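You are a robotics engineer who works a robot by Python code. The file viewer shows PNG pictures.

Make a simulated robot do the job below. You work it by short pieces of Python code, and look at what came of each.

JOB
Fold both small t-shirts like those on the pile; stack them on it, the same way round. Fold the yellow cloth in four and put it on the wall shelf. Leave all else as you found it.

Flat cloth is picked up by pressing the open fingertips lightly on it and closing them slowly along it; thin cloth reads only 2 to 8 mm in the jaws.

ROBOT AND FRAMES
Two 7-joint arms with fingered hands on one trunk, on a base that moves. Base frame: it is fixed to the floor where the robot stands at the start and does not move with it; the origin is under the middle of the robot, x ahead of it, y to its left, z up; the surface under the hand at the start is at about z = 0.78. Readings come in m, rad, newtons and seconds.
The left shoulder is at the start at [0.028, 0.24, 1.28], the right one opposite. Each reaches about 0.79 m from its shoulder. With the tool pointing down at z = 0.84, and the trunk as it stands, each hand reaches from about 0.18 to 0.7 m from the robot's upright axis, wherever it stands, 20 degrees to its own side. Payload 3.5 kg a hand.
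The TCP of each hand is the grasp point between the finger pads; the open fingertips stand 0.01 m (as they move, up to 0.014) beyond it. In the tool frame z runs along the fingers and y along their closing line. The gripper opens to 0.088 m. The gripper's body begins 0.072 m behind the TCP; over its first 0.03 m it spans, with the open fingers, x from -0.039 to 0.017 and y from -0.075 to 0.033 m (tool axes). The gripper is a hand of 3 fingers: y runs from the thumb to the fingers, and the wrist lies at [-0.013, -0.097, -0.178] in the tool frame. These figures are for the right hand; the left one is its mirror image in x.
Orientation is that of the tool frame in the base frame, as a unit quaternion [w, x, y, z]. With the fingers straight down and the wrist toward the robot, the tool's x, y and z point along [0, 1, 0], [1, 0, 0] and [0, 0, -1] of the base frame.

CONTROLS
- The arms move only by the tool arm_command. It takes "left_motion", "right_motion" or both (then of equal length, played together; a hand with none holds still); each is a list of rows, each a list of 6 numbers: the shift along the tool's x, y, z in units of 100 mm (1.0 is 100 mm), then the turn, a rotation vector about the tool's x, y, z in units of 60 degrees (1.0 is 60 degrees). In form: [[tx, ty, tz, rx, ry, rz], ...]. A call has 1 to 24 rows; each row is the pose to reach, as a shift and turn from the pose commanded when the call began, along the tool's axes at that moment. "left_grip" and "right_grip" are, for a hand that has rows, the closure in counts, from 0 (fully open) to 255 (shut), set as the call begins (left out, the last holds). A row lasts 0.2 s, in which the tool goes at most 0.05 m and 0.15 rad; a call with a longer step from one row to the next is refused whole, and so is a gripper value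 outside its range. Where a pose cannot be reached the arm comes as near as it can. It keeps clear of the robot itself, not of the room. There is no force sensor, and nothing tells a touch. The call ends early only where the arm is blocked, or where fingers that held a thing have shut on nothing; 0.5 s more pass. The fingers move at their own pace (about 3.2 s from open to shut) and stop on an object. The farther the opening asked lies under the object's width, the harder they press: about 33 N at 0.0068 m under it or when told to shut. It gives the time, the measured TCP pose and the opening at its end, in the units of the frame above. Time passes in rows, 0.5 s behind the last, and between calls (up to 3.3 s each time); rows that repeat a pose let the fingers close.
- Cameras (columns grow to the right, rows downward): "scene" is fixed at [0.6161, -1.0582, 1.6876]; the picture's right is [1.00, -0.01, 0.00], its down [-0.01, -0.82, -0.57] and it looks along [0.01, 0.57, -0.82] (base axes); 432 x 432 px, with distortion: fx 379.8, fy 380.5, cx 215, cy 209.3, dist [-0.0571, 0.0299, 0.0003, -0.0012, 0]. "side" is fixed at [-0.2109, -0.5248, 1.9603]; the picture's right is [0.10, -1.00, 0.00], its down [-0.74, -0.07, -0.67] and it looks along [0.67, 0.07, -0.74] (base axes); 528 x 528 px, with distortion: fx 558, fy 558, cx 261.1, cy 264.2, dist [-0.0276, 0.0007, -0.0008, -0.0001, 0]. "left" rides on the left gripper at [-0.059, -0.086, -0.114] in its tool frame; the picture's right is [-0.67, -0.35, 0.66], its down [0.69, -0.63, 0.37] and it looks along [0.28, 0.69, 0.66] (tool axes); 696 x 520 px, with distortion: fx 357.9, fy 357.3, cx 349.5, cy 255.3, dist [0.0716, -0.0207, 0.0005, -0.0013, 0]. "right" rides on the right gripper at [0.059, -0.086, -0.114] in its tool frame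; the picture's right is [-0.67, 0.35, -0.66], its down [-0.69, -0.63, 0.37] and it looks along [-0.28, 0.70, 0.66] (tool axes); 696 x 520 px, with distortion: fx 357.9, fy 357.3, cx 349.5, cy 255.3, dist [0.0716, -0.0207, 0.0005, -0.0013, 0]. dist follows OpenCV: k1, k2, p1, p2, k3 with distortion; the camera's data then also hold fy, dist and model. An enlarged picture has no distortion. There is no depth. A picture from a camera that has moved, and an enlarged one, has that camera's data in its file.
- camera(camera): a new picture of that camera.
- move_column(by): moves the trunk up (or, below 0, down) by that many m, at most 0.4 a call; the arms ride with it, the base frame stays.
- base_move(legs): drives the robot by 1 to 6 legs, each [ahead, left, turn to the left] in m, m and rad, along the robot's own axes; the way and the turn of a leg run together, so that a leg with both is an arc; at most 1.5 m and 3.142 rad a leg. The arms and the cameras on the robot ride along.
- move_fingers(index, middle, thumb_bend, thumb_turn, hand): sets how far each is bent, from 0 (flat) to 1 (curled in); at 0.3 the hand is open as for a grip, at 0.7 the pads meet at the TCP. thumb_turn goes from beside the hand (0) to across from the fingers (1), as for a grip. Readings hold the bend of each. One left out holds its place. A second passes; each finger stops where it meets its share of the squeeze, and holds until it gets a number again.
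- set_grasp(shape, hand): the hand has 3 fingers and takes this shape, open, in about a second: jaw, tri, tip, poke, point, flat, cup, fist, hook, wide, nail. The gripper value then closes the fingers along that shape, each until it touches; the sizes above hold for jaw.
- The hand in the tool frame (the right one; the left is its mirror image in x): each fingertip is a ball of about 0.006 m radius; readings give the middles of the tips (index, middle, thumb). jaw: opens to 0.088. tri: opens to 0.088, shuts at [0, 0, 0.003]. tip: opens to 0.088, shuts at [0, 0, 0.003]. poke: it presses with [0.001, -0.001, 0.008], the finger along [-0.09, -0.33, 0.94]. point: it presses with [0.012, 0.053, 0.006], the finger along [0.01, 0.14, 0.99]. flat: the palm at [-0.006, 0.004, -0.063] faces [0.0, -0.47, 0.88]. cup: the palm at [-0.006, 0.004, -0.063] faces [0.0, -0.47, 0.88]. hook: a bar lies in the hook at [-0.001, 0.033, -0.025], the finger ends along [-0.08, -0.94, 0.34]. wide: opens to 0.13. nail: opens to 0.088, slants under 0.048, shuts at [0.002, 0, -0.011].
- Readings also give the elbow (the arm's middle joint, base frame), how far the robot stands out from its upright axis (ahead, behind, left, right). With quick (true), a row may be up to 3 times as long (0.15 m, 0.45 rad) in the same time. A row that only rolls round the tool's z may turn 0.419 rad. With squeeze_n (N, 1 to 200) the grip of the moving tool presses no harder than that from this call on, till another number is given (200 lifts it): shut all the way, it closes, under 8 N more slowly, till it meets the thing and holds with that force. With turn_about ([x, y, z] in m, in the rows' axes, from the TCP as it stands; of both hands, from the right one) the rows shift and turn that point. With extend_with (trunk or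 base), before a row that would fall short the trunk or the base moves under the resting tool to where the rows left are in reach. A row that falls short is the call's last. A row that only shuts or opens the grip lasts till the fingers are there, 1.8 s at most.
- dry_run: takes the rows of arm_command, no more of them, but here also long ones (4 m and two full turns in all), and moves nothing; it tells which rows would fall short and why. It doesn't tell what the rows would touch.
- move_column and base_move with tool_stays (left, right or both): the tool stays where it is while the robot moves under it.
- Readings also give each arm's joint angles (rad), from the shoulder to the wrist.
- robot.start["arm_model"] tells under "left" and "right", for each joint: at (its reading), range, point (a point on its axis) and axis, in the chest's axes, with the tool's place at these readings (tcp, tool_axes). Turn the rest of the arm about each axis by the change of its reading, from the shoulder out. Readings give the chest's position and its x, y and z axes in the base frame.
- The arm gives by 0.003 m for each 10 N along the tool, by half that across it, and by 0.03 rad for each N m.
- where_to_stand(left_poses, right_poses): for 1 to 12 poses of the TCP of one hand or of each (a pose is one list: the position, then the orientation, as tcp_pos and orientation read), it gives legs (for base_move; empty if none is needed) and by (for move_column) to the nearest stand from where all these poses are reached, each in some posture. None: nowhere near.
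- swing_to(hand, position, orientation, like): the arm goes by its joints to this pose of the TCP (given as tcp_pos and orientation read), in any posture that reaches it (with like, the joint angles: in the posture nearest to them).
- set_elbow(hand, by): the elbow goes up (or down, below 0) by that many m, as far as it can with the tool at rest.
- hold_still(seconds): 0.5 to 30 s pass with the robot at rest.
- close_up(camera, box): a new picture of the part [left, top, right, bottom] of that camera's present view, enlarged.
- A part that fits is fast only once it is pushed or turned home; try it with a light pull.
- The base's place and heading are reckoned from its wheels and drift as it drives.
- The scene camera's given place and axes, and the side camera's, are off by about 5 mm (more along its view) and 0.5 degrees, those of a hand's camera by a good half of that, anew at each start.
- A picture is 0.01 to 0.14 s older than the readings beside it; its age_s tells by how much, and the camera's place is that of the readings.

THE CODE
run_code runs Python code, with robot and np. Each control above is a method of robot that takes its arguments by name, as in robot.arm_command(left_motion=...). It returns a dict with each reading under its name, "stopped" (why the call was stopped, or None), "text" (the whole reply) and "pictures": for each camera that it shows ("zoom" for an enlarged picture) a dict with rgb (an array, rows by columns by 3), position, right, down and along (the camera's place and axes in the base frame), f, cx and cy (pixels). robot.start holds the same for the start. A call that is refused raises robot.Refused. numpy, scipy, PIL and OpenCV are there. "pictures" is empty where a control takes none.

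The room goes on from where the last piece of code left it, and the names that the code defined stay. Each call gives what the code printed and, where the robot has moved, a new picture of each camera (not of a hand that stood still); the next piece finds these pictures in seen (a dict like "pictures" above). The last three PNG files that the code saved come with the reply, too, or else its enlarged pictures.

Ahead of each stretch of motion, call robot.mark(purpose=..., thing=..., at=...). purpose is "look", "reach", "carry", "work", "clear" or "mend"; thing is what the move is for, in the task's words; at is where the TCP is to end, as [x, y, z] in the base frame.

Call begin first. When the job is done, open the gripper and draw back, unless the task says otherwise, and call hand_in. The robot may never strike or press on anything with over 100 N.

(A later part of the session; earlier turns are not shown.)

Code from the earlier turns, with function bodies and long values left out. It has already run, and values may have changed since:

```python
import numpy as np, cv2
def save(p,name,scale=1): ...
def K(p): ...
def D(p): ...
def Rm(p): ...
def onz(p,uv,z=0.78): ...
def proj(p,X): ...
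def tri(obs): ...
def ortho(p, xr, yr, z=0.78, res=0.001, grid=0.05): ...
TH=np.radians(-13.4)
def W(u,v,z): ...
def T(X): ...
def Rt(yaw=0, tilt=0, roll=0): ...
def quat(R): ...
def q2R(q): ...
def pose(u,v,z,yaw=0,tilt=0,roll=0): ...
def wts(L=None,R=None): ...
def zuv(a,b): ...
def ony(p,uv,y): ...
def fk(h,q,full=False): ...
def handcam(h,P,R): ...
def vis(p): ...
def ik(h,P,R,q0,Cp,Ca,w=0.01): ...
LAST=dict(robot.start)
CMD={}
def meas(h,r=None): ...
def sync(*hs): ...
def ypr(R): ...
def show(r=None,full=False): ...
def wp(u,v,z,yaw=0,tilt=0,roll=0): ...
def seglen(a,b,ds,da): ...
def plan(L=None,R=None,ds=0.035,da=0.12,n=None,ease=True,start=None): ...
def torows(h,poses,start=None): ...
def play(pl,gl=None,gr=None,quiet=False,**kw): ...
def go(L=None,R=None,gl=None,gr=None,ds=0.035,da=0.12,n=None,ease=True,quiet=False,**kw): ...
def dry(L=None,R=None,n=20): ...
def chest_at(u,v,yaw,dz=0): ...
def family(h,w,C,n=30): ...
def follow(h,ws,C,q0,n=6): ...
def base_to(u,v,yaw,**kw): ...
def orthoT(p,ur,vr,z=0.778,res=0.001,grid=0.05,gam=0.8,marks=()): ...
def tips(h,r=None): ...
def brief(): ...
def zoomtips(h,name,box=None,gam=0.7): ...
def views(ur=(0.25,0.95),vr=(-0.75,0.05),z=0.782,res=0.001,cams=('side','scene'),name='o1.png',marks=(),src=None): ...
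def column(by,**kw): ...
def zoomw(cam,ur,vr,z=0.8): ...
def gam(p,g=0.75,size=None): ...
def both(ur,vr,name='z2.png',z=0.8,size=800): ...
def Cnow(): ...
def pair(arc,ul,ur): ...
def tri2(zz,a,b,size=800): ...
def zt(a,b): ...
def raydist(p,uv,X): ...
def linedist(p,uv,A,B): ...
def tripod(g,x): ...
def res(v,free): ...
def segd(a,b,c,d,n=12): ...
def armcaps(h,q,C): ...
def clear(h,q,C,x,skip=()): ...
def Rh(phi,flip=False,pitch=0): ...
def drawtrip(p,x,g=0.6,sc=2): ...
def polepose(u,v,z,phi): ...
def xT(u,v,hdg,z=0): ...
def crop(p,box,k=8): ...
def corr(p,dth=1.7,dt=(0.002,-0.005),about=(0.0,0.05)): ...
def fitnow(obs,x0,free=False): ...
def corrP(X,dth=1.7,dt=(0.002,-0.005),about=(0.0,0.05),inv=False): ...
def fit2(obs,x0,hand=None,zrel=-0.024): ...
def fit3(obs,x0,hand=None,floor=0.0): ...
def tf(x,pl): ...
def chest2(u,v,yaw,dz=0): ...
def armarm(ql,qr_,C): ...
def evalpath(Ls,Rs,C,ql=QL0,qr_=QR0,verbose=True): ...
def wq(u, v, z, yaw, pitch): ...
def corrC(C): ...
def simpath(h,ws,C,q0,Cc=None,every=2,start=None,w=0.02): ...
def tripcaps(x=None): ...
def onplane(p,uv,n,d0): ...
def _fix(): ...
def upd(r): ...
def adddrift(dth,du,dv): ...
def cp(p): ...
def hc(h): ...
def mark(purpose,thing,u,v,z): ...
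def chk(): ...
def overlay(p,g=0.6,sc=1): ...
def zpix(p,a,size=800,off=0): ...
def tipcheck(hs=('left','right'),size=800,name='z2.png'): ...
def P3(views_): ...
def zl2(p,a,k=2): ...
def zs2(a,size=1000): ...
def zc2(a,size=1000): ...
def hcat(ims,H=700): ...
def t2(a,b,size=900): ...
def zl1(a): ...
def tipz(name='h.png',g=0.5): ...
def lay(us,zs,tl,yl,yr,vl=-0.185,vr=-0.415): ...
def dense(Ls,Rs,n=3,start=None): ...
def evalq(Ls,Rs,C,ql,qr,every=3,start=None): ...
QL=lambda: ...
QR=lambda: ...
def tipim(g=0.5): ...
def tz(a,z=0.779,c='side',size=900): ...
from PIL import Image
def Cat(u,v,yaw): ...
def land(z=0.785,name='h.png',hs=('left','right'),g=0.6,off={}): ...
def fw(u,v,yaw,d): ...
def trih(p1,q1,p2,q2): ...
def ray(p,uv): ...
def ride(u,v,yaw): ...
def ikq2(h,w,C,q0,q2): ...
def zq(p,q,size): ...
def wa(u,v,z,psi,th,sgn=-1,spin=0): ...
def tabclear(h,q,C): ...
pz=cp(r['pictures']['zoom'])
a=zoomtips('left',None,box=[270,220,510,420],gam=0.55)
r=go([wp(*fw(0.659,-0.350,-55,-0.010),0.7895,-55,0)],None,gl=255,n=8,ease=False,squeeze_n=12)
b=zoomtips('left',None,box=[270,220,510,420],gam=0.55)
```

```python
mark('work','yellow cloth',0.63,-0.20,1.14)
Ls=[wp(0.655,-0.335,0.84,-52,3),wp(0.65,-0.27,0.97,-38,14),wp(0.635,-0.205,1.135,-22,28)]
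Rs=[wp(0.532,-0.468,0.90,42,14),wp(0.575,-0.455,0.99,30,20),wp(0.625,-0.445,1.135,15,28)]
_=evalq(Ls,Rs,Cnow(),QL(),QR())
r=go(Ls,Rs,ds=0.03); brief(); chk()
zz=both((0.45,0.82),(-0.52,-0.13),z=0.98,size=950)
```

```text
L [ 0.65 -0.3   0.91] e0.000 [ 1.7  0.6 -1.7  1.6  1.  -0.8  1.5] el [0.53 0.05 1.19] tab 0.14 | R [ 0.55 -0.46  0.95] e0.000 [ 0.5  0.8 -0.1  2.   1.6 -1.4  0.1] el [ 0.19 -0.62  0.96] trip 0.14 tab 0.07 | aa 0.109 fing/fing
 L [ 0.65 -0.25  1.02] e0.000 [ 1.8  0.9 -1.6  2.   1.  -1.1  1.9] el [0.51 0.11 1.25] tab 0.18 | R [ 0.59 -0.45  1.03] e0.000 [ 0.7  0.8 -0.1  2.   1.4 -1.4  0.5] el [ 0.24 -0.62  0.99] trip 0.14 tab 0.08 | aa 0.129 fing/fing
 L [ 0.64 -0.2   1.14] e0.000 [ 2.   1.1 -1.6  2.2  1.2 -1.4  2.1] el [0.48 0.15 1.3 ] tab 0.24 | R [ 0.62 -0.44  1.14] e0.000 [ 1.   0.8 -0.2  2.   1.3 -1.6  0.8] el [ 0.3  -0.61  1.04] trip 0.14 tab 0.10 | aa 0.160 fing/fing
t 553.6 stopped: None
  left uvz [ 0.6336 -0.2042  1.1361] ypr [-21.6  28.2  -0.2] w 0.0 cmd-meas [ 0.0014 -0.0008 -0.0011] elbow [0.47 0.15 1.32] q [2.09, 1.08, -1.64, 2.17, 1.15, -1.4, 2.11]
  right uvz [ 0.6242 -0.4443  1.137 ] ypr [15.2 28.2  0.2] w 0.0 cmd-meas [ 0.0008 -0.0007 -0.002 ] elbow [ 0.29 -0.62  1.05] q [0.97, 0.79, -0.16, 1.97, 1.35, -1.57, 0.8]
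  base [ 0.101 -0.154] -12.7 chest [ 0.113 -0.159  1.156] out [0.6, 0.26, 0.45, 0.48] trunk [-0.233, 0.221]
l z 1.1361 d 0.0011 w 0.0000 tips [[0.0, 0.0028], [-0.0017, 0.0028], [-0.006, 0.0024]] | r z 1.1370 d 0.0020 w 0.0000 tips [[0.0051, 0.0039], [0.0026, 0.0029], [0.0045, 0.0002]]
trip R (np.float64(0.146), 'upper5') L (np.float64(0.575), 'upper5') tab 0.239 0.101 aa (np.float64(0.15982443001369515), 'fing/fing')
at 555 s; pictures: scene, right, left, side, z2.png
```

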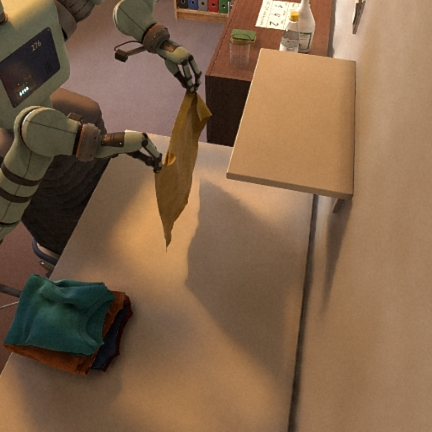

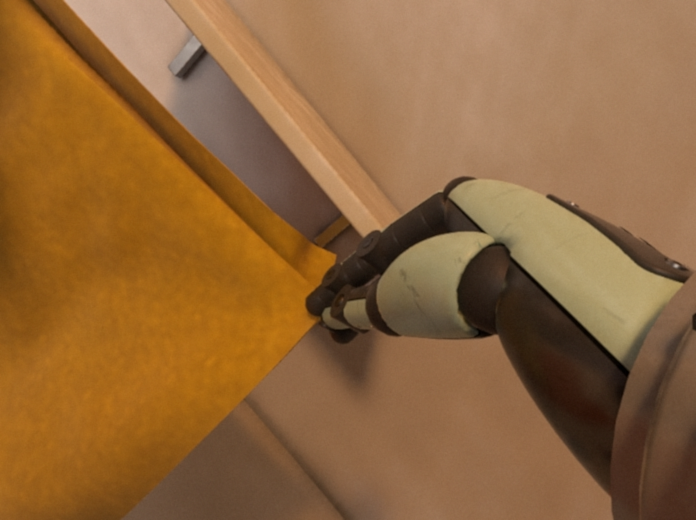

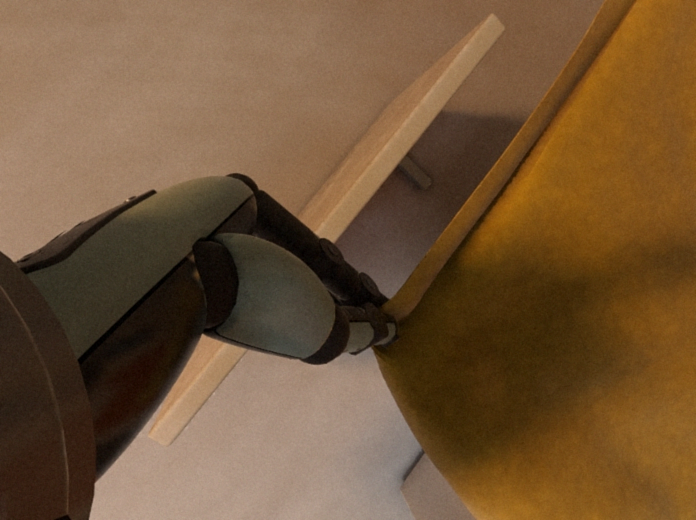

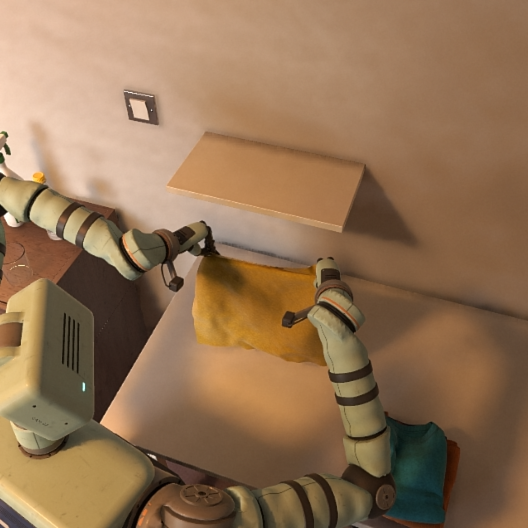

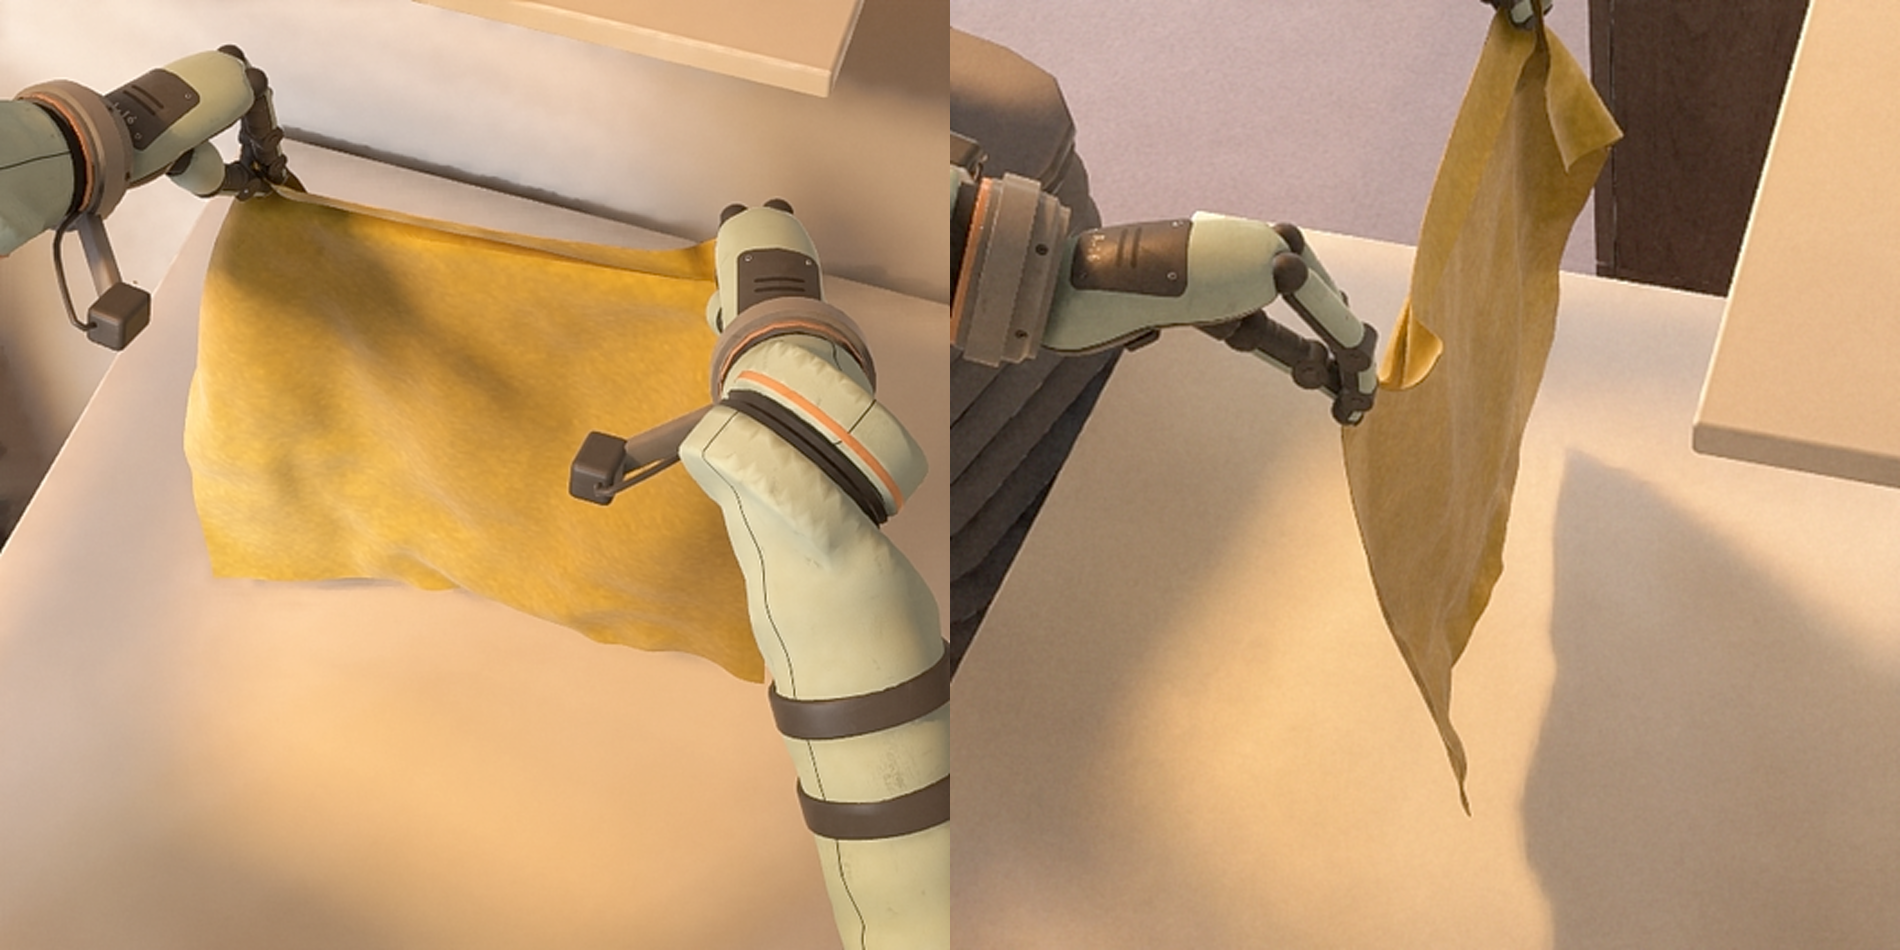

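```python
print('BR',t2((765,683),(1468,815),950),'BL',t2((213,577),(1502,570),950),'mid',t2((440,590),(1452,668),950),'bulge',t2((185,440),(1620,135),950))
r2=robot.close_up(camera='scene',box=[160,70,232,142]); a=gam(r2['pictures']['zoom'],size=900)
r1=robot.close_up(camera='left',box=[340,240,620,520]); b=gam(r1['pictures']['zoom'],0.5,size=900)
Image.fromarray(np.hstack([a,b])).save('z3.png')
```

```text
BR ([0.648, -0.463, 0.815], 0.0155) BL ([0.62, -0.179, 0.735], 0.0494) mid ([0.625, -0.314, 0.801], 0.0349) bulge ([0.634, -0.12, 0.951], 0.0423)
at 556 s; pictures: z3.png
```

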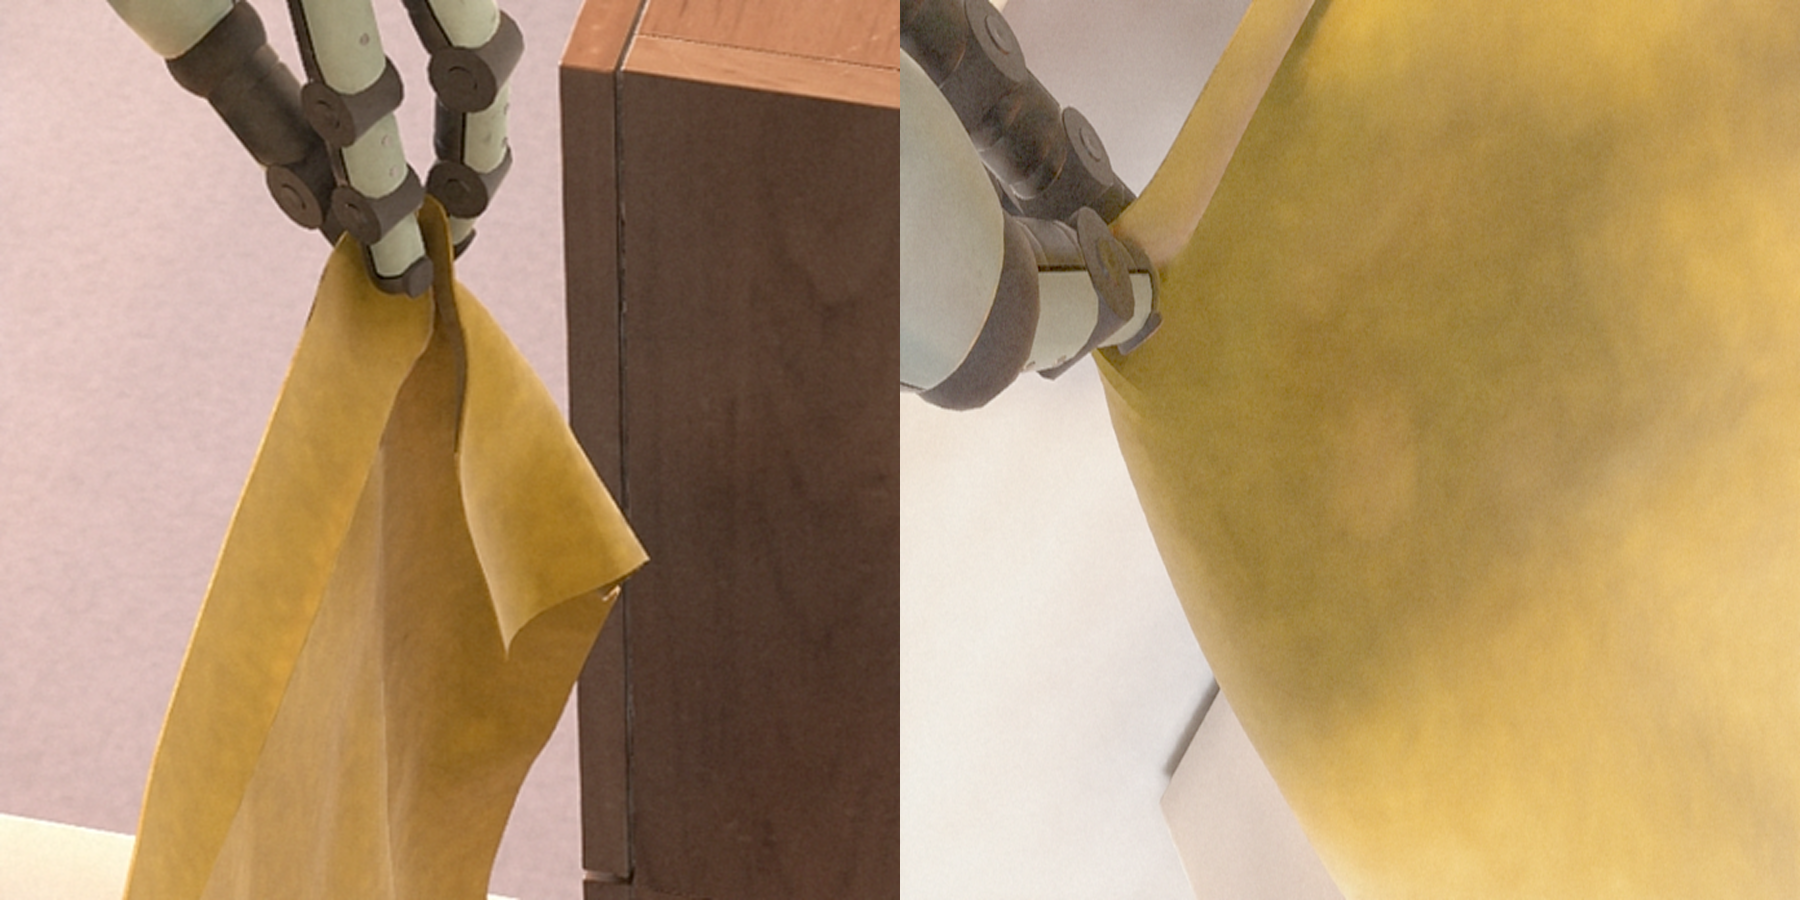

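```python
b=(0.055,-0.10,-11); C2=Cat(*b); st=ride(*b); print([(T(st[k][0]).round(3),ypr(st[k][1]).round(0)) for k in st])
us=[0.73,0.70,0.62,0.52,0.445,0.42]; zs=[1.125,1.075,0.995,0.90,0.83,0.806]; tl=[50,46,36,24,14,10]
Ls=[wp(u_-(0.02 if i>2 else 0.005*i),-0.19,z_+(0.012 if i<3 else 0),-15,t_) for i,(u_,z_,t_) in enumerate(zip(us,zs,tl))]
Rs=[wp(u_,-0.43,z_,10,t_) for u_,z_,t_ in zip(us,zs,tl)]
_=evalq(Ls,Rs,C2,QL(),QR(),start=st,every=2)
def shelfd(h,w):
    P,Rr=w; sg=1 if h=='right' else -1; m=9
    for pt,r_ in [((0,0.003,0.003),0.007),((0,0.02,-0.025),0.012),((0,0.035,-0.06),0.014),((0,0.02,-0.085),0.02)]:
        u,v,z=T(P+Rr@np.array(pt)); m=min(m,np.linalg.norm([max(0.766-u,0),max(v+0.039,-0.445-v,0),max(z-1.16,1.13-z,0)])-r_)
    return round(m,3)
print([shelfd('left',w) for w in Ls[:2]],[shelfd('right',w) for w in Rs[:2]])
```

```text
[(array([ 0.59 , -0.135,  1.135]), array([-20.,  28.,  -0.])), (array([ 0.588, -0.375,  1.135]), array([17., 28.,  0.]))]
 L [ 0.65 -0.16  1.14] e0.000 [ 2.   0.9 -1.7  2.   0.9 -1.4  2.2] el [0.44 0.18 1.29] tab 0.23 | R [ 0.65 -0.4   1.13] e0.000 [ 0.9  0.7 -0.1  1.8  1.1 -1.2  0.5] el [ 0.27 -0.53  1.02] trip 0.16 tab 0.10 | aa 0.151 cam/cam
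 L [ 0.72 -0.18  1.14] e0.000 [ 1.9  0.8 -1.7  1.7  0.6 -1.3  2.2] el [0.46 0.15 1.26] tab 0.18 | R [ 0.72 -0.42  1.13] e0.000 [ 1.   0.6 -0.1  1.5  0.9 -0.9  0.3] el [ 0.29 -0.51  1.02] trip 0.16 tab 0.10 | aa 0.140 cam/cam
 L [ 0.7  -0.19  1.09] e0.000 [ 1.8  0.8 -1.7  1.8  0.6 -1.4  2.3] el [0.47 0.14 1.24] tab 0.19 | R [ 0.7  -0.43  1.08] e0.000 [ 0.9  0.6 -0.1  1.6  0.9 -0.8  0.3] el [ 0.27 -0.51  0.99] trip 0.16 tab 0.09 | aa 0.137 cam/cam
 L [ 0.65 -0.19  1.04] e0.000 [ 1.8  0.7 -1.7  1.9  0.7 -1.6  2.4] el [0.47 0.14 1.22] tab 0.24 | R [ 0.66 -0.43  1.03] e0.000 [ 0.7  0.6 -0.1  1.7  0.9 -0.9  0.4] el [ 0.23 -0.52  0.96] trip 0.16 tab 0.08 | aa 0.136 cam/cam
 L [ 0.6  -0.19  1.  ] e0.000 [ 1.7  0.7 -1.7  2.   0.8 -1.8  2.5] el [0.47 0.13 1.2 ] tab 0.24 | R [ 0.61 -0.43  0.99] e0.000 [ 0.6  0.6 -0.1  1.9  0.9 -1.   0.4] el [ 0.19 -0.53  0.94] trip 0.15 tab 0.09 | aa 0.134 cam/cam
 L [ 0.55 -0.19  0.95] e0.000 [ 1.6  0.6 -1.7  2.1  0.9 -1.9  2.6] el [0.47 0.12 1.17] tab 0.20 | R [ 0.57 -0.43  0.94] e0.000 [ 0.4  0.7 -0.1  2.   0.9 -1.1  0.5] el [ 0.15 -0.54  0.93] trip 0.13 tab 0.09 | aa 0.133 cam/cam
 L [ 0.5  -0.19  0.9 ] e0.000 [ 1.6  0.5 -1.7  2.1  0.9 -2.   2.7] el [0.47 0.1  1.13] tab 0.16 | R [ 0.52 -0.43  0.9 ] e0.000 [ 0.3  0.7 -0.1  2.1  0.9 -1.1  0.5] el [ 0.1  -0.54  0.92] trip 0.09 tab 0.09 | aa 0.130 cam/cam
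 L [ 0.45 -0.19  0.85] e0.000 [ 1.5  0.4 -1.7  2.1  1.  -2.1  2.8] el [0.46 0.08 1.09] tab 0.13 | R [ 0.47 -0.43  0.85] e0.000 [ 0.1  0.7 -0.1  2.1  0.9 -1.1  0.5] el [ 0.06 -0.54  0.92] trip 0.06 tab 0.09 | aa 0.127 cam/cam
 L [ 0.4  -0.19  0.81] e0.000 [ 1.4  0.3 -1.8  2.1  1.  -2.1  2.9] el [0.45 0.07 1.06] tab 0.11 | R [ 0.42 -0.43  0.81] e0.000 [ 0.   0.7 -0.2  2.2  0.9 -1.2  0.5] el [ 0.02 -0.54  0.92] trip 0.05 tab 0.09 | aa 0.122 cam/cam
[np.float64(0.025), np.float64(0.064)] [np.float64(0.025), np.float64(0.062)]
at 556 s; pictures: none, as the robot has not moved
```

```python
from PIL import Image
for c in ['scene','side']:
    r=robot.camera(camera=c)
    p=r['pictures'][c]
    Image.fromarray(p['rgb']).resize((1000,1000),Image.LANCZOS).save(c+'_now.png')
```

```text
at 556 s; pictures: scene_now.png, side_now.png
```

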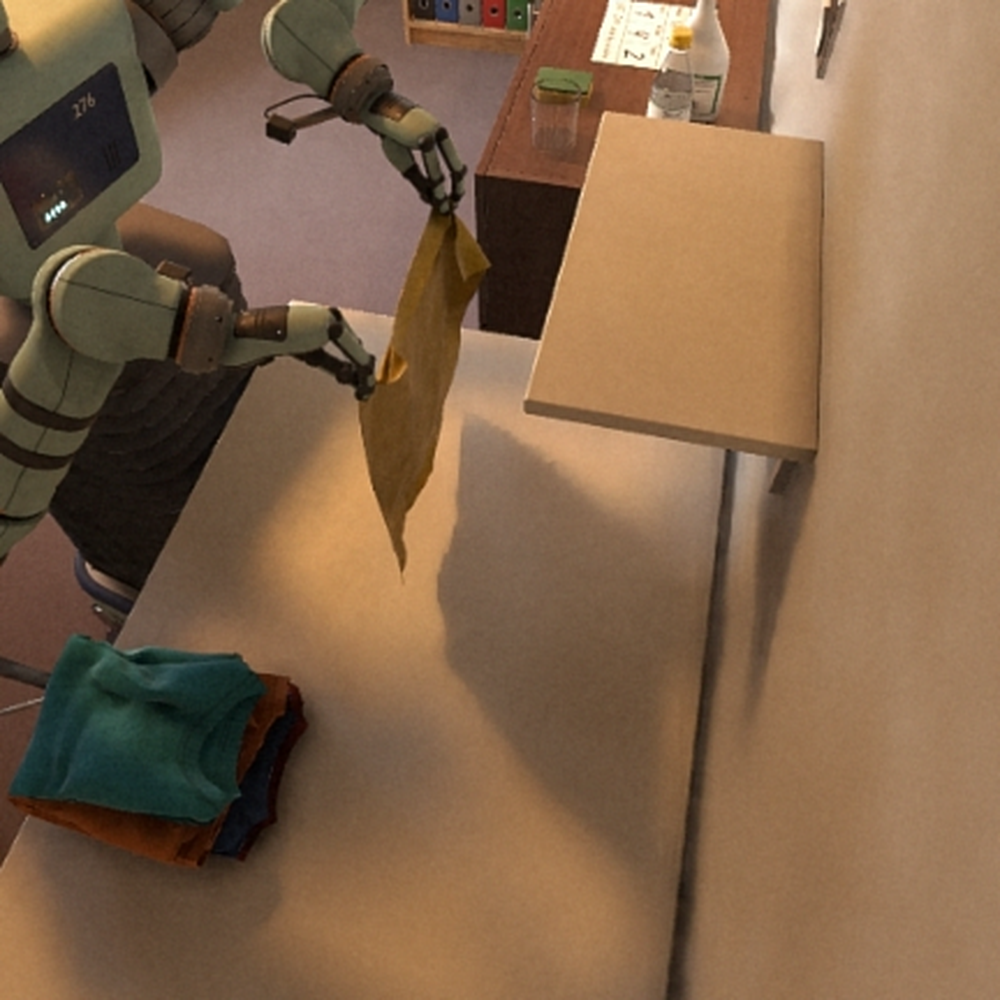

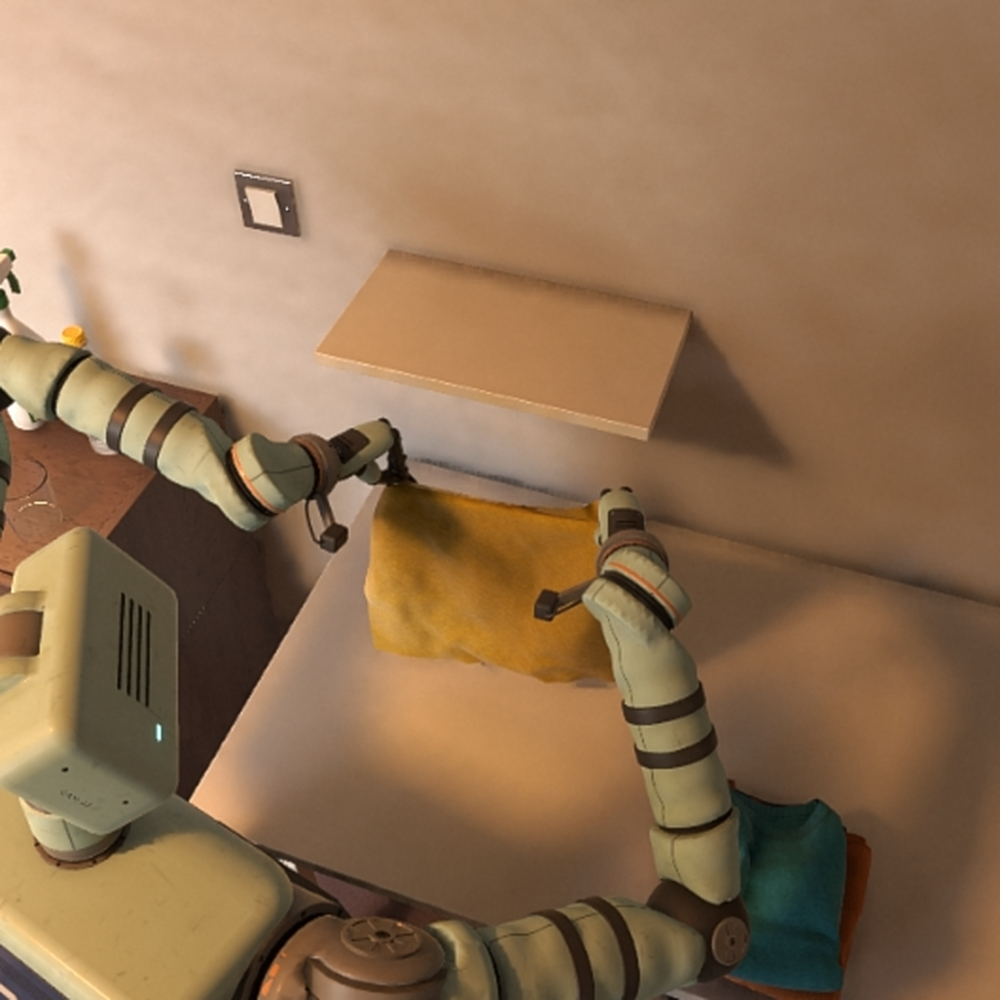

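```python
show(); chk()
print(tips('left').round(3),tips('right').round(3))
```

```text
t 553.6 stopped: None
  left uvz [ 0.6336 -0.2042  1.1361] ypr [-21.6  28.2  -0.2] w 0.0 cmd-meas [ 0.0014 -0.0008 -0.0011] elbow [0.47 0.15 1.32] q [2.09, 1.08, -1.64, 2.17, 1.15, -1.4, 2.11]
  right uvz [ 0.6242 -0.4443  1.137 ] ypr [15.2 28.2  0.2] w 0.0 cmd-meas [ 0.0008 -0.0007 -0.002 ] elbow [ 0.29 -0.62  1.05] q [0.97, 0.79, -0.16, 1.97, 1.35, -1.57, 0.8]
  base [ 0.101 -0.154] -12.7 chest [ 0.113 -0.159  1.156] out [0.6, 0.26, 0.45, 0.48] trunk [-0.233, 0.221]
trip R (np.float64(0.146), 'upper5') L (np.float64(0.575), 'upper5') tab 0.239 0.101 aa (np.float64(0.15982443001369515), 'fing/fing')
[[ 0.633 -0.209  1.134]
 [ 0.637 -0.194  1.133]
 [ 0.629 -0.204  1.131]] [[ 0.629 -0.436  1.136]
 [ 0.63  -0.453  1.136]
 [ 0.629 -0.446  1.139]]
at 556 s; pictures: none, as the robot has not moved
```

```python
def simbase(b,ql,qr,n=5):
    x,y,h=LAST['robot x, y, heading']; b0=np.r_[T(np.array([x,y,0]))[:2],np.degrees(h-TH)]
    for s in np.linspace(0,1,n+1)[1:]:
        C=Cat(*(b0+(np.array(b)-b0)*s))
        ql,el,pl=ik('left',*CMD['left'],ql,*C,w=0.02); qr,er,pr=ik('right',*CMD['right'],qr,*C,w=0.02)
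    print('after base',ql.round(2),T(pl[3]).round(2),qr.round(2),T(pr[3]).round(2),clear('right',qr,C,None))
    return C,ql,qr
ql0=np.array(LAST['left_joint angles']); qr0=np.array(LAST['right_joint angles'])
path=[(0.715,1.125,48),(0.69,1.075,44),(0.61,0.995,34),(0.51,0.90,22),(0.44,0.83,12),(0.405,0.806,8)]
def lay(vl,yl,yr,du=0.0):
    Ls=[wp(u+du-0.02*min(1,(i+1)/2),vl,z,yl,t) for i,(u,z,t) in enumerate(path)]
    Rs=[wp(u+du,vl-0.24,z,yr,t) for u,z,t in path]
    return Ls,Rs
for b in [(0.03,-0.08,-10),(0.02,-0.10,-14),(0.04,-0.06,-14)]:
    print(b)
    C,ql,qr=simbase(b,ql0,qr0)
    Ls,Rs=lay(-0.17,-30,10)
    evalq(Ls,Rs,C,ql,qr)
```

```text
(0.03, -0.08, -10)
after base [ 2.04  0.74 -1.61  1.66  1.12 -1.2   1.88] [0.42 0.15 1.29] [ 1.    0.81 -0.06  1.59  1.4  -1.43  0.42] [ 0.25 -0.54  1.06] (np.float64(0.158), 'upper5')
 L [ 0.69 -0.18  1.13] e0.000 [ 1.8  0.8 -1.6  1.7  0.5 -0.9  2. ] el [0.43 0.19 1.24] tab 0.18 | R [ 0.7  -0.42  1.13] e0.000 [ 1.   0.6 -0.1  1.5  1.  -0.9  0.2] el [ 0.28 -0.48  1.02] trip 0.16 tab 0.12 | aa 0.160 fing/fing
 L [ 0.66 -0.17  1.06] e0.000 [ 1.7  0.9 -1.6  1.8  0.4 -1.1  2.1] el [0.44 0.21 1.21] tab 0.21 | R [ 0.68 -0.41  1.06] e0.000 [ 0.8  0.5 -0.1  1.6  0.9 -0.9  0.3] el [ 0.25 -0.48  0.98] trip 0.16 tab 0.11 | aa 0.161 fing/fing
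 L [ 0.59 -0.17  1.  ] e0.000 [ 1.6  0.8 -1.6  2.   0.5 -1.3  2.1] el [0.44 0.2  1.18] tab 0.24 | R [ 0.61 -0.41  1.  ] e0.000 [ 0.6  0.6 -0.1  1.8  0.9 -1.1  0.4] el [ 0.19 -0.5   0.95] trip 0.16 tab 0.11 | aa 0.161 fing/fing
 L [ 0.52 -0.17  0.93] e0.000 [ 1.5  0.7 -1.6  2.1  0.6 -1.5  2.2] el [0.44 0.19 1.15] tab 0.19 | R [ 0.54 -0.41  0.93] e0.000 [ 0.4  0.6 -0.1  2.   0.9 -1.2  0.4] el [ 0.13 -0.5   0.92] trip 0.13 tab 0.11 | aa 0.161 fing/fing
 L [ 0.46 -0.17  0.87] e0.000 [ 1.4  0.6 -1.7  2.1  0.7 -1.6  2.3] el [0.44 0.16 1.11] tab 0.14 | R [ 0.48 -0.41  0.87] e0.000 [ 0.2  0.6 -0.1  2.1  0.9 -1.2  0.5] el [ 0.07 -0.51  0.91] trip 0.09 tab 0.11 | aa 0.160 palm/cam
 L [ 0.38 -0.17  0.81] e0.000 [ 1.3  0.5 -1.7  2.1  0.8 -1.7  2.4] el [0.43 0.14 1.06] tab 0.12 | R [ 0.41 -0.41  0.81] e0.000 [ 0.   0.7 -0.1  2.1  0.9 -1.3  0.5] el [ 0.01 -0.5   0.91] trip 0.07 tab 0.11 | aa 0.151 palm/cam
(0.02, -0.1, -14)
after base [ 2.02  0.89 -1.64  1.76  1.11 -1.2   1.89] [0.42 0.15 1.3 ] [ 1.11  0.69 -0.16  1.5   1.33 -1.39  0.41] [ 0.24 -0.54  1.07] (np.float64(0.131), 'upper5')
 L [ 0.69 -0.18  1.13] e0.000 [ 1.8  1.  -1.6  1.7  0.4 -0.9  2. ] el [0.43 0.19 1.24] tab 0.18 | R [ 0.7  -0.42  1.13] e0.000 [ 1.1  0.5 -0.2  1.3  0.9 -0.9  0.2] el [ 0.27 -0.49  1.04] trip 0.13 tab 0.13 | aa 0.160 fing/fing
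 L [ 0.66 -0.17  1.06] e0.000 [ 1.7  1.  -1.6  1.9  0.4 -1.   2.1] el [0.43 0.2  1.21] tab 0.21 | R [ 0.68 -0.41  1.06] e0.000 [ 0.9  0.5 -0.2  1.5  0.8 -0.9  0.3] el [ 0.24 -0.49  0.99] trip 0.13 tab 0.11 | aa 0.161 fing/fing
 L [ 0.59 -0.17  1.  ] e0.000 [ 1.6  1.  -1.6  2.1  0.5 -1.2  2.1] el [0.44 0.2  1.19] tab 0.24 | R [ 0.61 -0.41  1.  ] e0.000 [ 0.7  0.5 -0.2  1.7  0.9 -1.1  0.4] el [ 0.19 -0.5   0.95] trip 0.13 tab 0.11 | aa 0.161 fing/fing
 L [ 0.52 -0.17  0.93] e0.000 [ 1.5  0.9 -1.6  2.2  0.6 -1.5  2.2] el [0.44 0.19 1.16] tab 0.19 | R [ 0.54 -0.41  0.93] e0.000 [ 0.5  0.5 -0.2  1.9  0.9 -1.2  0.5] el [ 0.13 -0.51  0.93] trip 0.13 tab 0.11 | aa 0.161 fing/fing
 L [ 0.46 -0.17  0.87] e0.000 [ 1.4  0.8 -1.7  2.2  0.6 -1.6  2.3] el [0.44 0.16 1.11] tab 0.14 | R [ 0.48 -0.41  0.87] e0.000 [ 0.4  0.6 -0.2  2.   0.9 -1.3  0.5] el [ 0.07 -0.52  0.91] trip 0.08 tab 0.11 | aa 0.160 palm/cam
 L [ 0.38 -0.17  0.81] e0.000 [ 1.3  0.6 -1.7  2.2  0.7 -1.8  2.4] el [0.43 0.13 1.06] tab 0.12 | R [ 0.41 -0.41  0.81] e0.000 [ 0.2  0.6 -0.3  2.1  0.9 -1.3  0.5] el [ 0.02 -0.52  0.9 ] trip 0.06 tab 0.11 | aa 0.151 palm/cam
(0.04, -0.06, -14)
after base [ 2.05  0.77 -1.63  1.72  1.15 -1.28  1.96] [0.44 0.15 1.3 ] [ 1.06  0.76 -0.09  1.52  1.42 -1.41  0.34] [ 0.24 -0.52  1.06] (np.float64(0.167), 'upper5')
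 L [ 0.69 -0.18  1.13] e0.000 [ 1.8  0.9 -1.6  1.7  0.5 -1.   2.1] el [0.46 0.2  1.25] tab 0.18 | R [ 0.7  -0.42  1.13] e0.000 [ 1.   0.5 -0.1  1.4  1.  -0.9  0.1] el [ 0.27 -0.47  1.03] trip 0.18 tab 0.14 | aa 0.160 fing/fing
 L [ 0.66 -0.17  1.06] e0.000 [ 1.7  0.9 -1.6  1.9  0.4 -1.2  2.2] el [0.46 0.21 1.22] tab 0.21 | R [ 0.68 -0.41  1.06] e0.000 [ 0.9  0.5 -0.1  1.5  1.  -0.9  0.2] el [ 0.24 -0.47  0.99] trip 0.18 tab 0.12 | aa 0.161 fing/fing
 L [ 0.59 -0.17  1.  ] e0.000 [ 1.7  0.8 -1.6  2.   0.5 -1.4  2.2] el [0.47 0.2  1.19] tab 0.24 | R [ 0.61 -0.41  1.  ] e0.000 [ 0.7  0.6 -0.1  1.7  1.  -1.1  0.3] el [ 0.19 -0.48  0.95] trip 0.17 tab 0.12 | aa 0.161 fing/fing
 L [ 0.52 -0.17  0.93] e0.000 [ 1.6  0.7 -1.7  2.1  0.6 -1.6  2.3] el [0.47 0.18 1.16] tab 0.19 | R [ 0.54 -0.41  0.93] e0.000 [ 0.5  0.6 -0.1  1.9  1.  -1.2  0.4] el [ 0.13 -0.49  0.93] trip 0.14 tab 0.12 | aa 0.161 fing/fing
 L [ 0.46 -0.17  0.87] e0.000 [ 1.5  0.6 -1.7  2.1  0.7 -1.7  2.4] el [0.46 0.15 1.11] tab 0.14 | R [ 0.48 -0.41  0.87] e0.000 [ 0.3  0.6 -0.1  2.   1.  -1.2  0.4] el [ 0.07 -0.49  0.91] trip 0.10 tab 0.12 | aa 0.160 palm/cam
 L [ 0.38 -0.17  0.81] e0.000 [ 1.3  0.4 -1.7  2.1  0.8 -1.8  2.5] el [0.45 0.12 1.06] tab 0.12 | R [ 0.41 -0.41  0.81] e0.000 [ 0.1  0.7 -0.1  2.1  1.  -1.3  0.4] el [ 0.01 -0.49  0.91] trip 0.09 tab 0.11 | aa 0.151 palm/cam
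at 556 s; pictures: none, as the robot has not moved
```

```python
mark('carry','yellow cloth',0.40,-0.41,0.806)
r=base_to(0.03,-0.06,-12,tool_stays='both'); chk()
path=[(0.675,1.14,38),(0.715,1.13,46),(0.68,1.10,42),(0.59,1.015,33),(0.49,0.915,21),(0.43,0.84,12),(0.40,0.806,8)]
Ls=[wp(u-0.022*min(1,i/3),-0.20+0.03*min(1,(i+1)/2),z,-30,t) for i,(u,z,t) in enumerate(path)]
Rs=[wp(u,-0.44+0.03*min(1,(i+1)/2),z,10,t) for i,(u,z,t) in enumerate(path)]
print([ (shelfd('left',a),shelfd('right',b)) for a,b in zip(Ls,Rs)])
evalq(Ls,Rs,Cnow(),np.array(LAST['left_joint angles']),np.array(LAST['right_joint angles']))
print(dry(Ls,Rs))
```

```text
t 559.6 stopped: None
  left uvz [ 0.6317 -0.2056  1.1352] ypr [-22.   27.8   0.1] w 0.0 cmd-meas [0. 0. 0.] elbow [0.42 0.15 1.3 ] q [2.05, 0.73, -1.61, 1.66, 1.14, -1.24, 1.9]
  right uvz [ 0.6225 -0.4465  1.1355] ypr [15.2 28.1  0. ] w 0.0 cmd-meas [0. 0. 0.] elbow [ 0.24 -0.52  1.06] q [1.04, 0.78, -0.07, 1.52, 1.43, -1.42, 0.34]
  base [ 0.024 -0.062] -11.8 chest [ 0.04  -0.067  1.157] out [0.69, 0.26, 0.35, 0.48] trunk [-0.234, 0.221]
trip R (np.float64(0.164), 'upper5') L (np.float64(0.592), 'cam5') tab 0.240 0.152 aa (np.float64(0.16097621880590804), 'fing/fing')
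[(np.float64(0.079), np.float64(0.079)), (np.float64(0.048), np.float64(0.04)), (np.float64(0.09), np.float64(0.076)), (np.float64(0.192), np.float64(0.171)), (np.float64(0.309), np.float64(0.289)), (np.float64(0.39), np.float64(0.371)), (np.float64(0.429), np.float64(0.409))]
 L [ 0.69 -0.18  1.14] e0.000 [ 1.9  0.8 -1.6  1.6  0.6 -0.9  1.9] el [0.44 0.19 1.25] tab 0.18 | R [ 0.69 -0.42  1.14] e0.000 [ 1.1  0.6 -0.1  1.4  1.1 -1.1  0.2] el [ 0.27 -0.48  1.04] trip 0.17 tab 0.14 | aa 0.160 fing/fing
 L [ 0.66 -0.17  1.1 ] e0.000 [ 1.8  0.9 -1.5  1.8  0.5 -1.   2. ] el [0.44 0.21 1.23] tab 0.20 | R [ 0.68 -0.41  1.1 ] e0.000 [ 1.   0.6 -0.1  1.5  1.  -1.   0.2] el [ 0.25 -0.47  1.01] trip 0.17 tab 0.13 | aa 0.160 fing/fing
 L [ 0.6  -0.17  1.04] e0.000 [ 1.7  0.9 -1.6  2.   0.6 -1.3  2.1] el [0.44 0.21 1.21] tab 0.26 | R [ 0.62 -0.41  1.04] e0.000 [ 0.8  0.6 -0.1  1.7  1.  -1.1  0.4] el [ 0.2  -0.49  0.98] trip 0.17 tab 0.12 | aa 0.161 fing/fing
 L [ 0.54 -0.17  0.99] e0.000 [ 1.6  0.8 -1.6  2.1  0.7 -1.5  2.2] el [0.45 0.2  1.19] tab 0.24 | R [ 0.56 -0.41  0.99] e0.000 [ 0.6  0.7 -0.1  1.9  1.  -1.2  0.4] el [ 0.15 -0.5   0.95] trip 0.16 tab 0.12 | aa 0.161 fing/fing
 L [ 0.48 -0.17  0.93] e0.000 [ 1.6  0.7 -1.6  2.2  0.7 -1.6  2.3] el [0.45 0.17 1.15] tab 0.20 | R [ 0.51 -0.41  0.93] e0.000 [ 0.4  0.7 -0.1  2.   1.  -1.2  0.5] el [ 0.1  -0.51  0.93] trip 0.11 tab 0.13 | aa 0.161 fing/fing
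 L [ 0.43 -0.17  0.87] e0.000 [ 1.5  0.6 -1.7  2.1  0.8 -1.7  2.4] el [0.44 0.15 1.11] tab 0.15 | R [ 0.45 -0.41  0.87] e0.000 [ 0.2  0.7 -0.1  2.1  1.  -1.2  0.5] el [ 0.05 -0.5   0.92] trip 0.09 tab 0.13 | aa 0.158 palm/cam
 L [ 0.38 -0.17  0.81] e0.000 [ 1.3  0.4 -1.7  2.1  0.8 -1.8  2.4] el [0.43 0.13 1.06] tab 0.12 | R [ 0.4  -0.41  0.81] e0.000 [ 0.1  0.7 -0.1  2.1  1.  -1.2  0.4] el [ 0.01 -0.5   0.92] trip 0.08 tab 0.11 | aa 0.150 palm/cam
every row is in reach
left fingertips at the last pose, as now bent (base frame): [[0.323, -0.257, 0.803], [0.333, -0.244, 0.803], [0.322, -0.25, 0.802]]
right fingertips at the last pose, as now bent (base frame): [[0.294, -0.484, 0.803], [0.29, -0.5, 0.804], [0.293, -0.492, 0.806]]
at 560 s; pictures: scene, left, side
```

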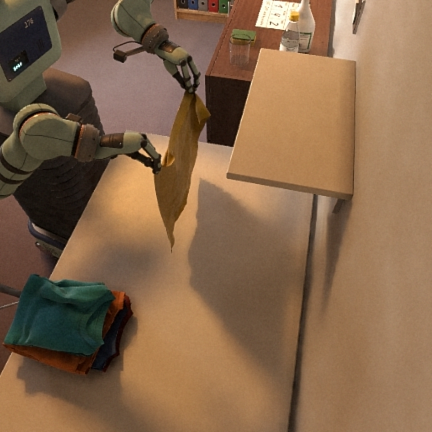

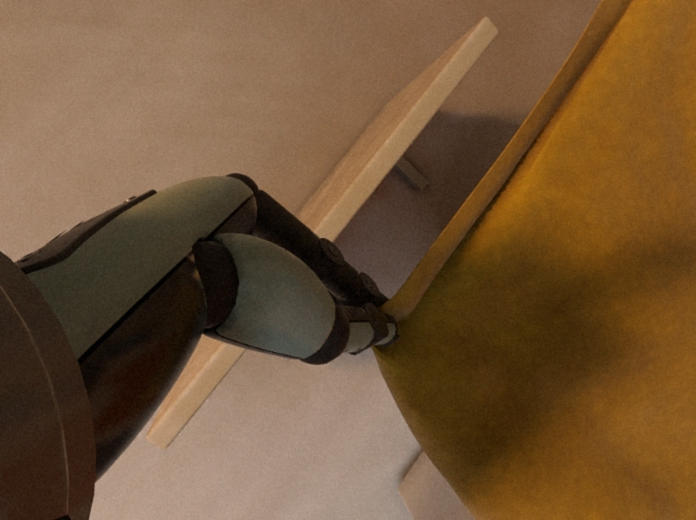

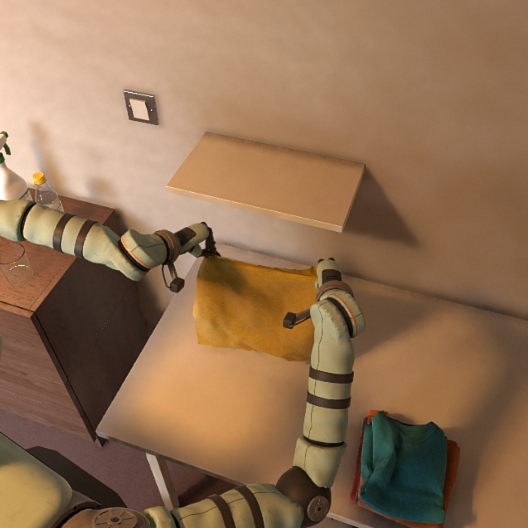

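```python
Ls[-1]=wp(0.378,-0.17,0.812,-30,8); Rs[-1]=wp(0.40,-0.41,0.81,10,8)
r=go(Ls,Rs,ds=0.041); chk()
print(tips('left').round(3),tips('right').round(3))
src=views((0.28,0.85),(-0.55,0.0),0.783,0.00065)
```

```text
t 563.6 stopped: None
  left uvz [ 0.3781 -0.1698  0.8118] ypr [-29.8   8.    0.1] w 0.0 cmd-meas [-0.0001 -0.0002  0.0002] elbow [0.43 0.13 1.07] q [1.35, 0.45, -1.73, 2.1, 0.83, -1.8, 2.43]
  right uvz [ 0.4    -0.4103  0.8097] ypr [10.2  8.  -0.3] w 0.0 cmd-meas [0.     0.0003 0.0003] elbow [ 0.   -0.49  0.92] q [0.07, 0.68, -0.13, 2.11, 0.98, -1.26, 0.43]
  base [ 0.024 -0.062] -11.8 chest [ 0.038 -0.067  1.158] out [0.47, 0.26, 0.34, 0.5] trunk [-0.234, 0.221]
trip R (np.float64(0.078), 'upper0') L (np.float64(0.491), 'cam0') tab 0.125 0.112 aa (np.float64(0.14945224713867963), 'palm/cam')
[[ 0.378 -0.175  0.809]
 [ 0.381 -0.16   0.808]
 [ 0.373 -0.168  0.808]] [[ 0.403 -0.404  0.806]
 [ 0.405 -0.418  0.806]
 [ 0.403 -0.411  0.809]]
at 564 s; pictures: scene, right, left, side, o1.png
```

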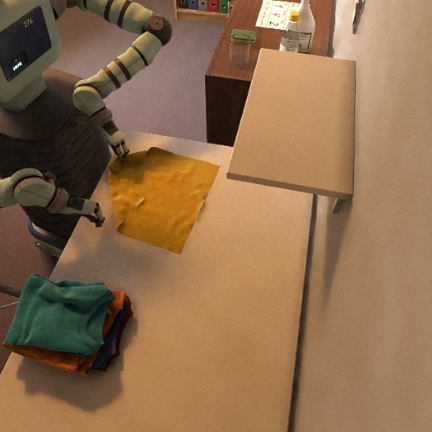

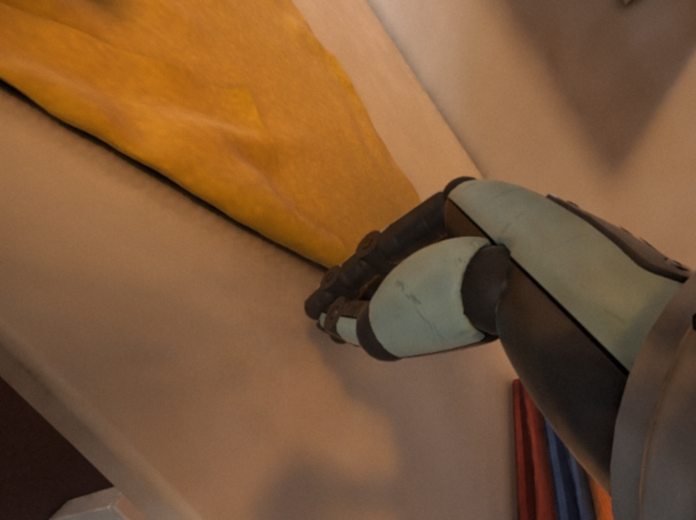

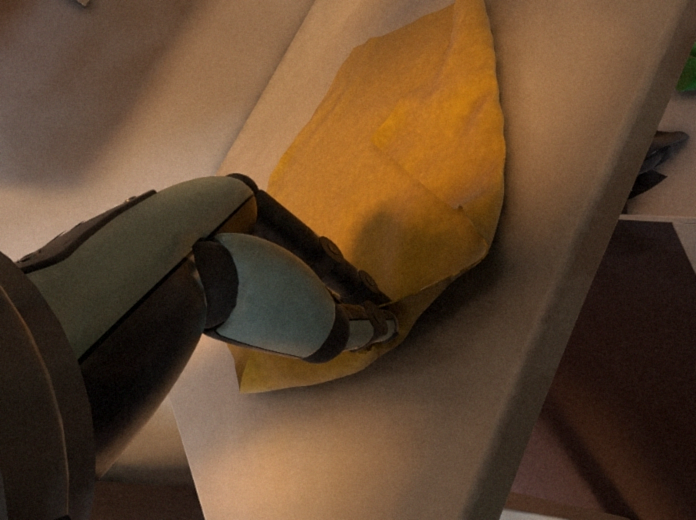

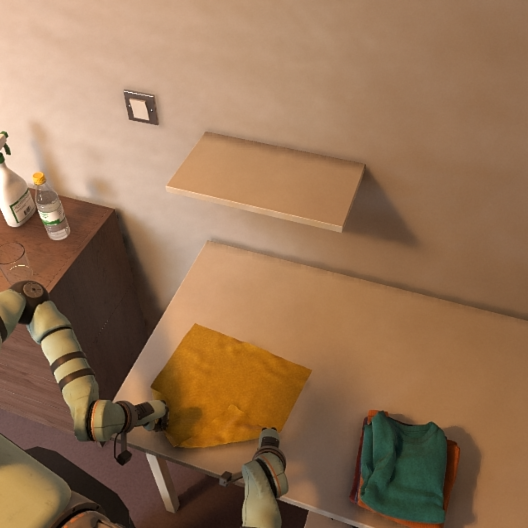

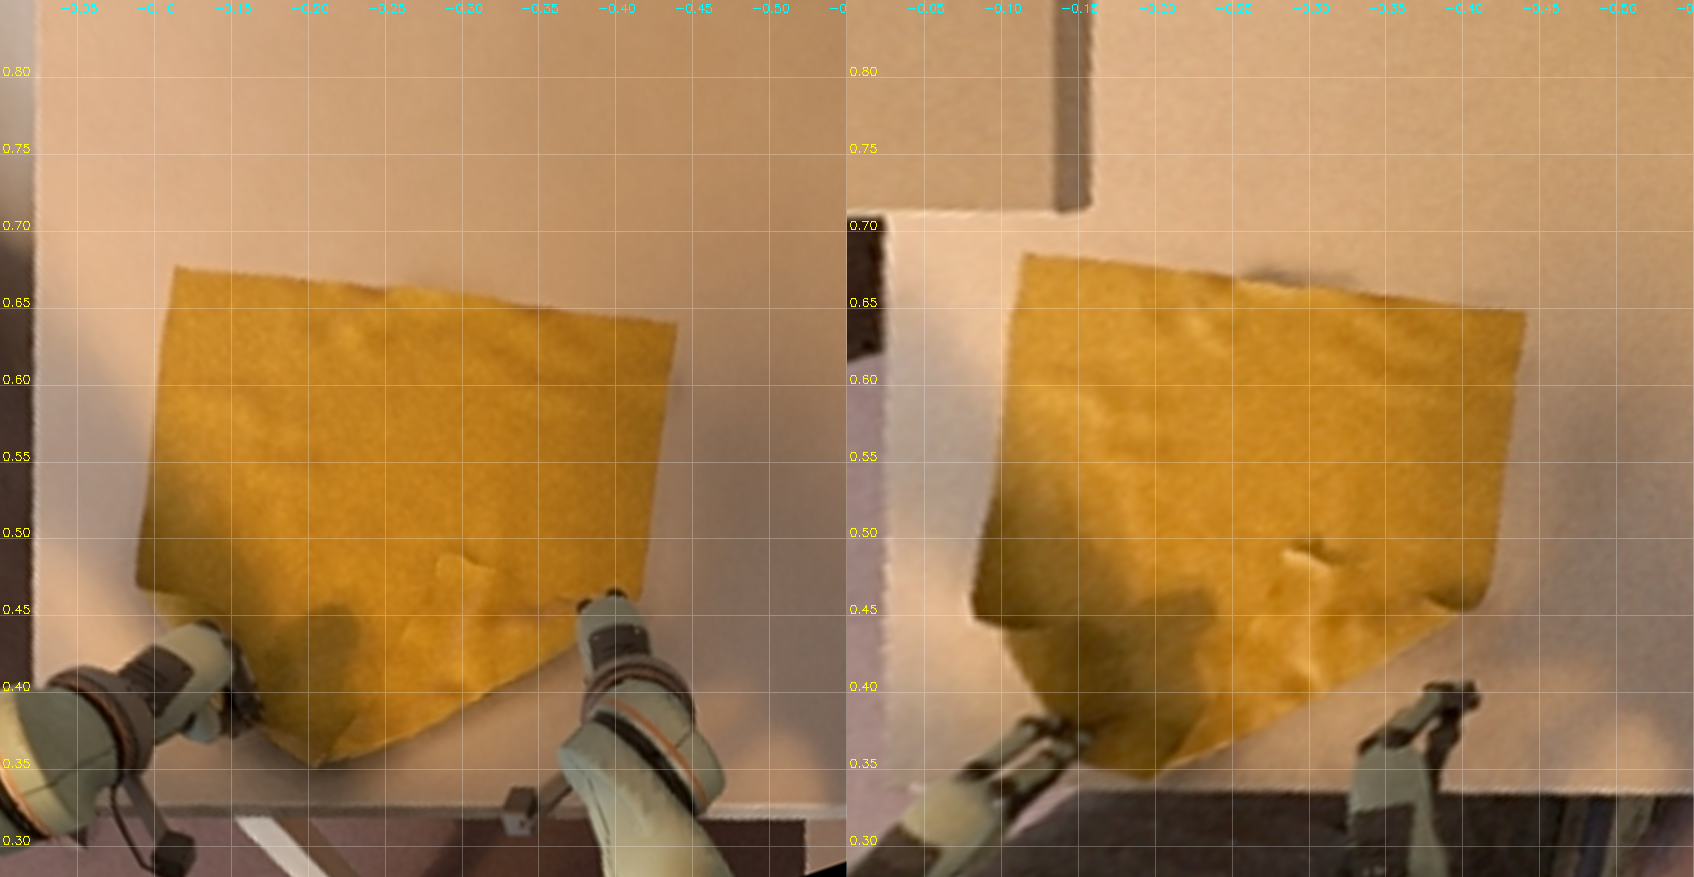

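```python
zz=both((0.32,0.56),(-0.44,-0.08),z=0.79,size=950)
land()
```

```text
at 564 s; pictures: z2.png, h.png
```

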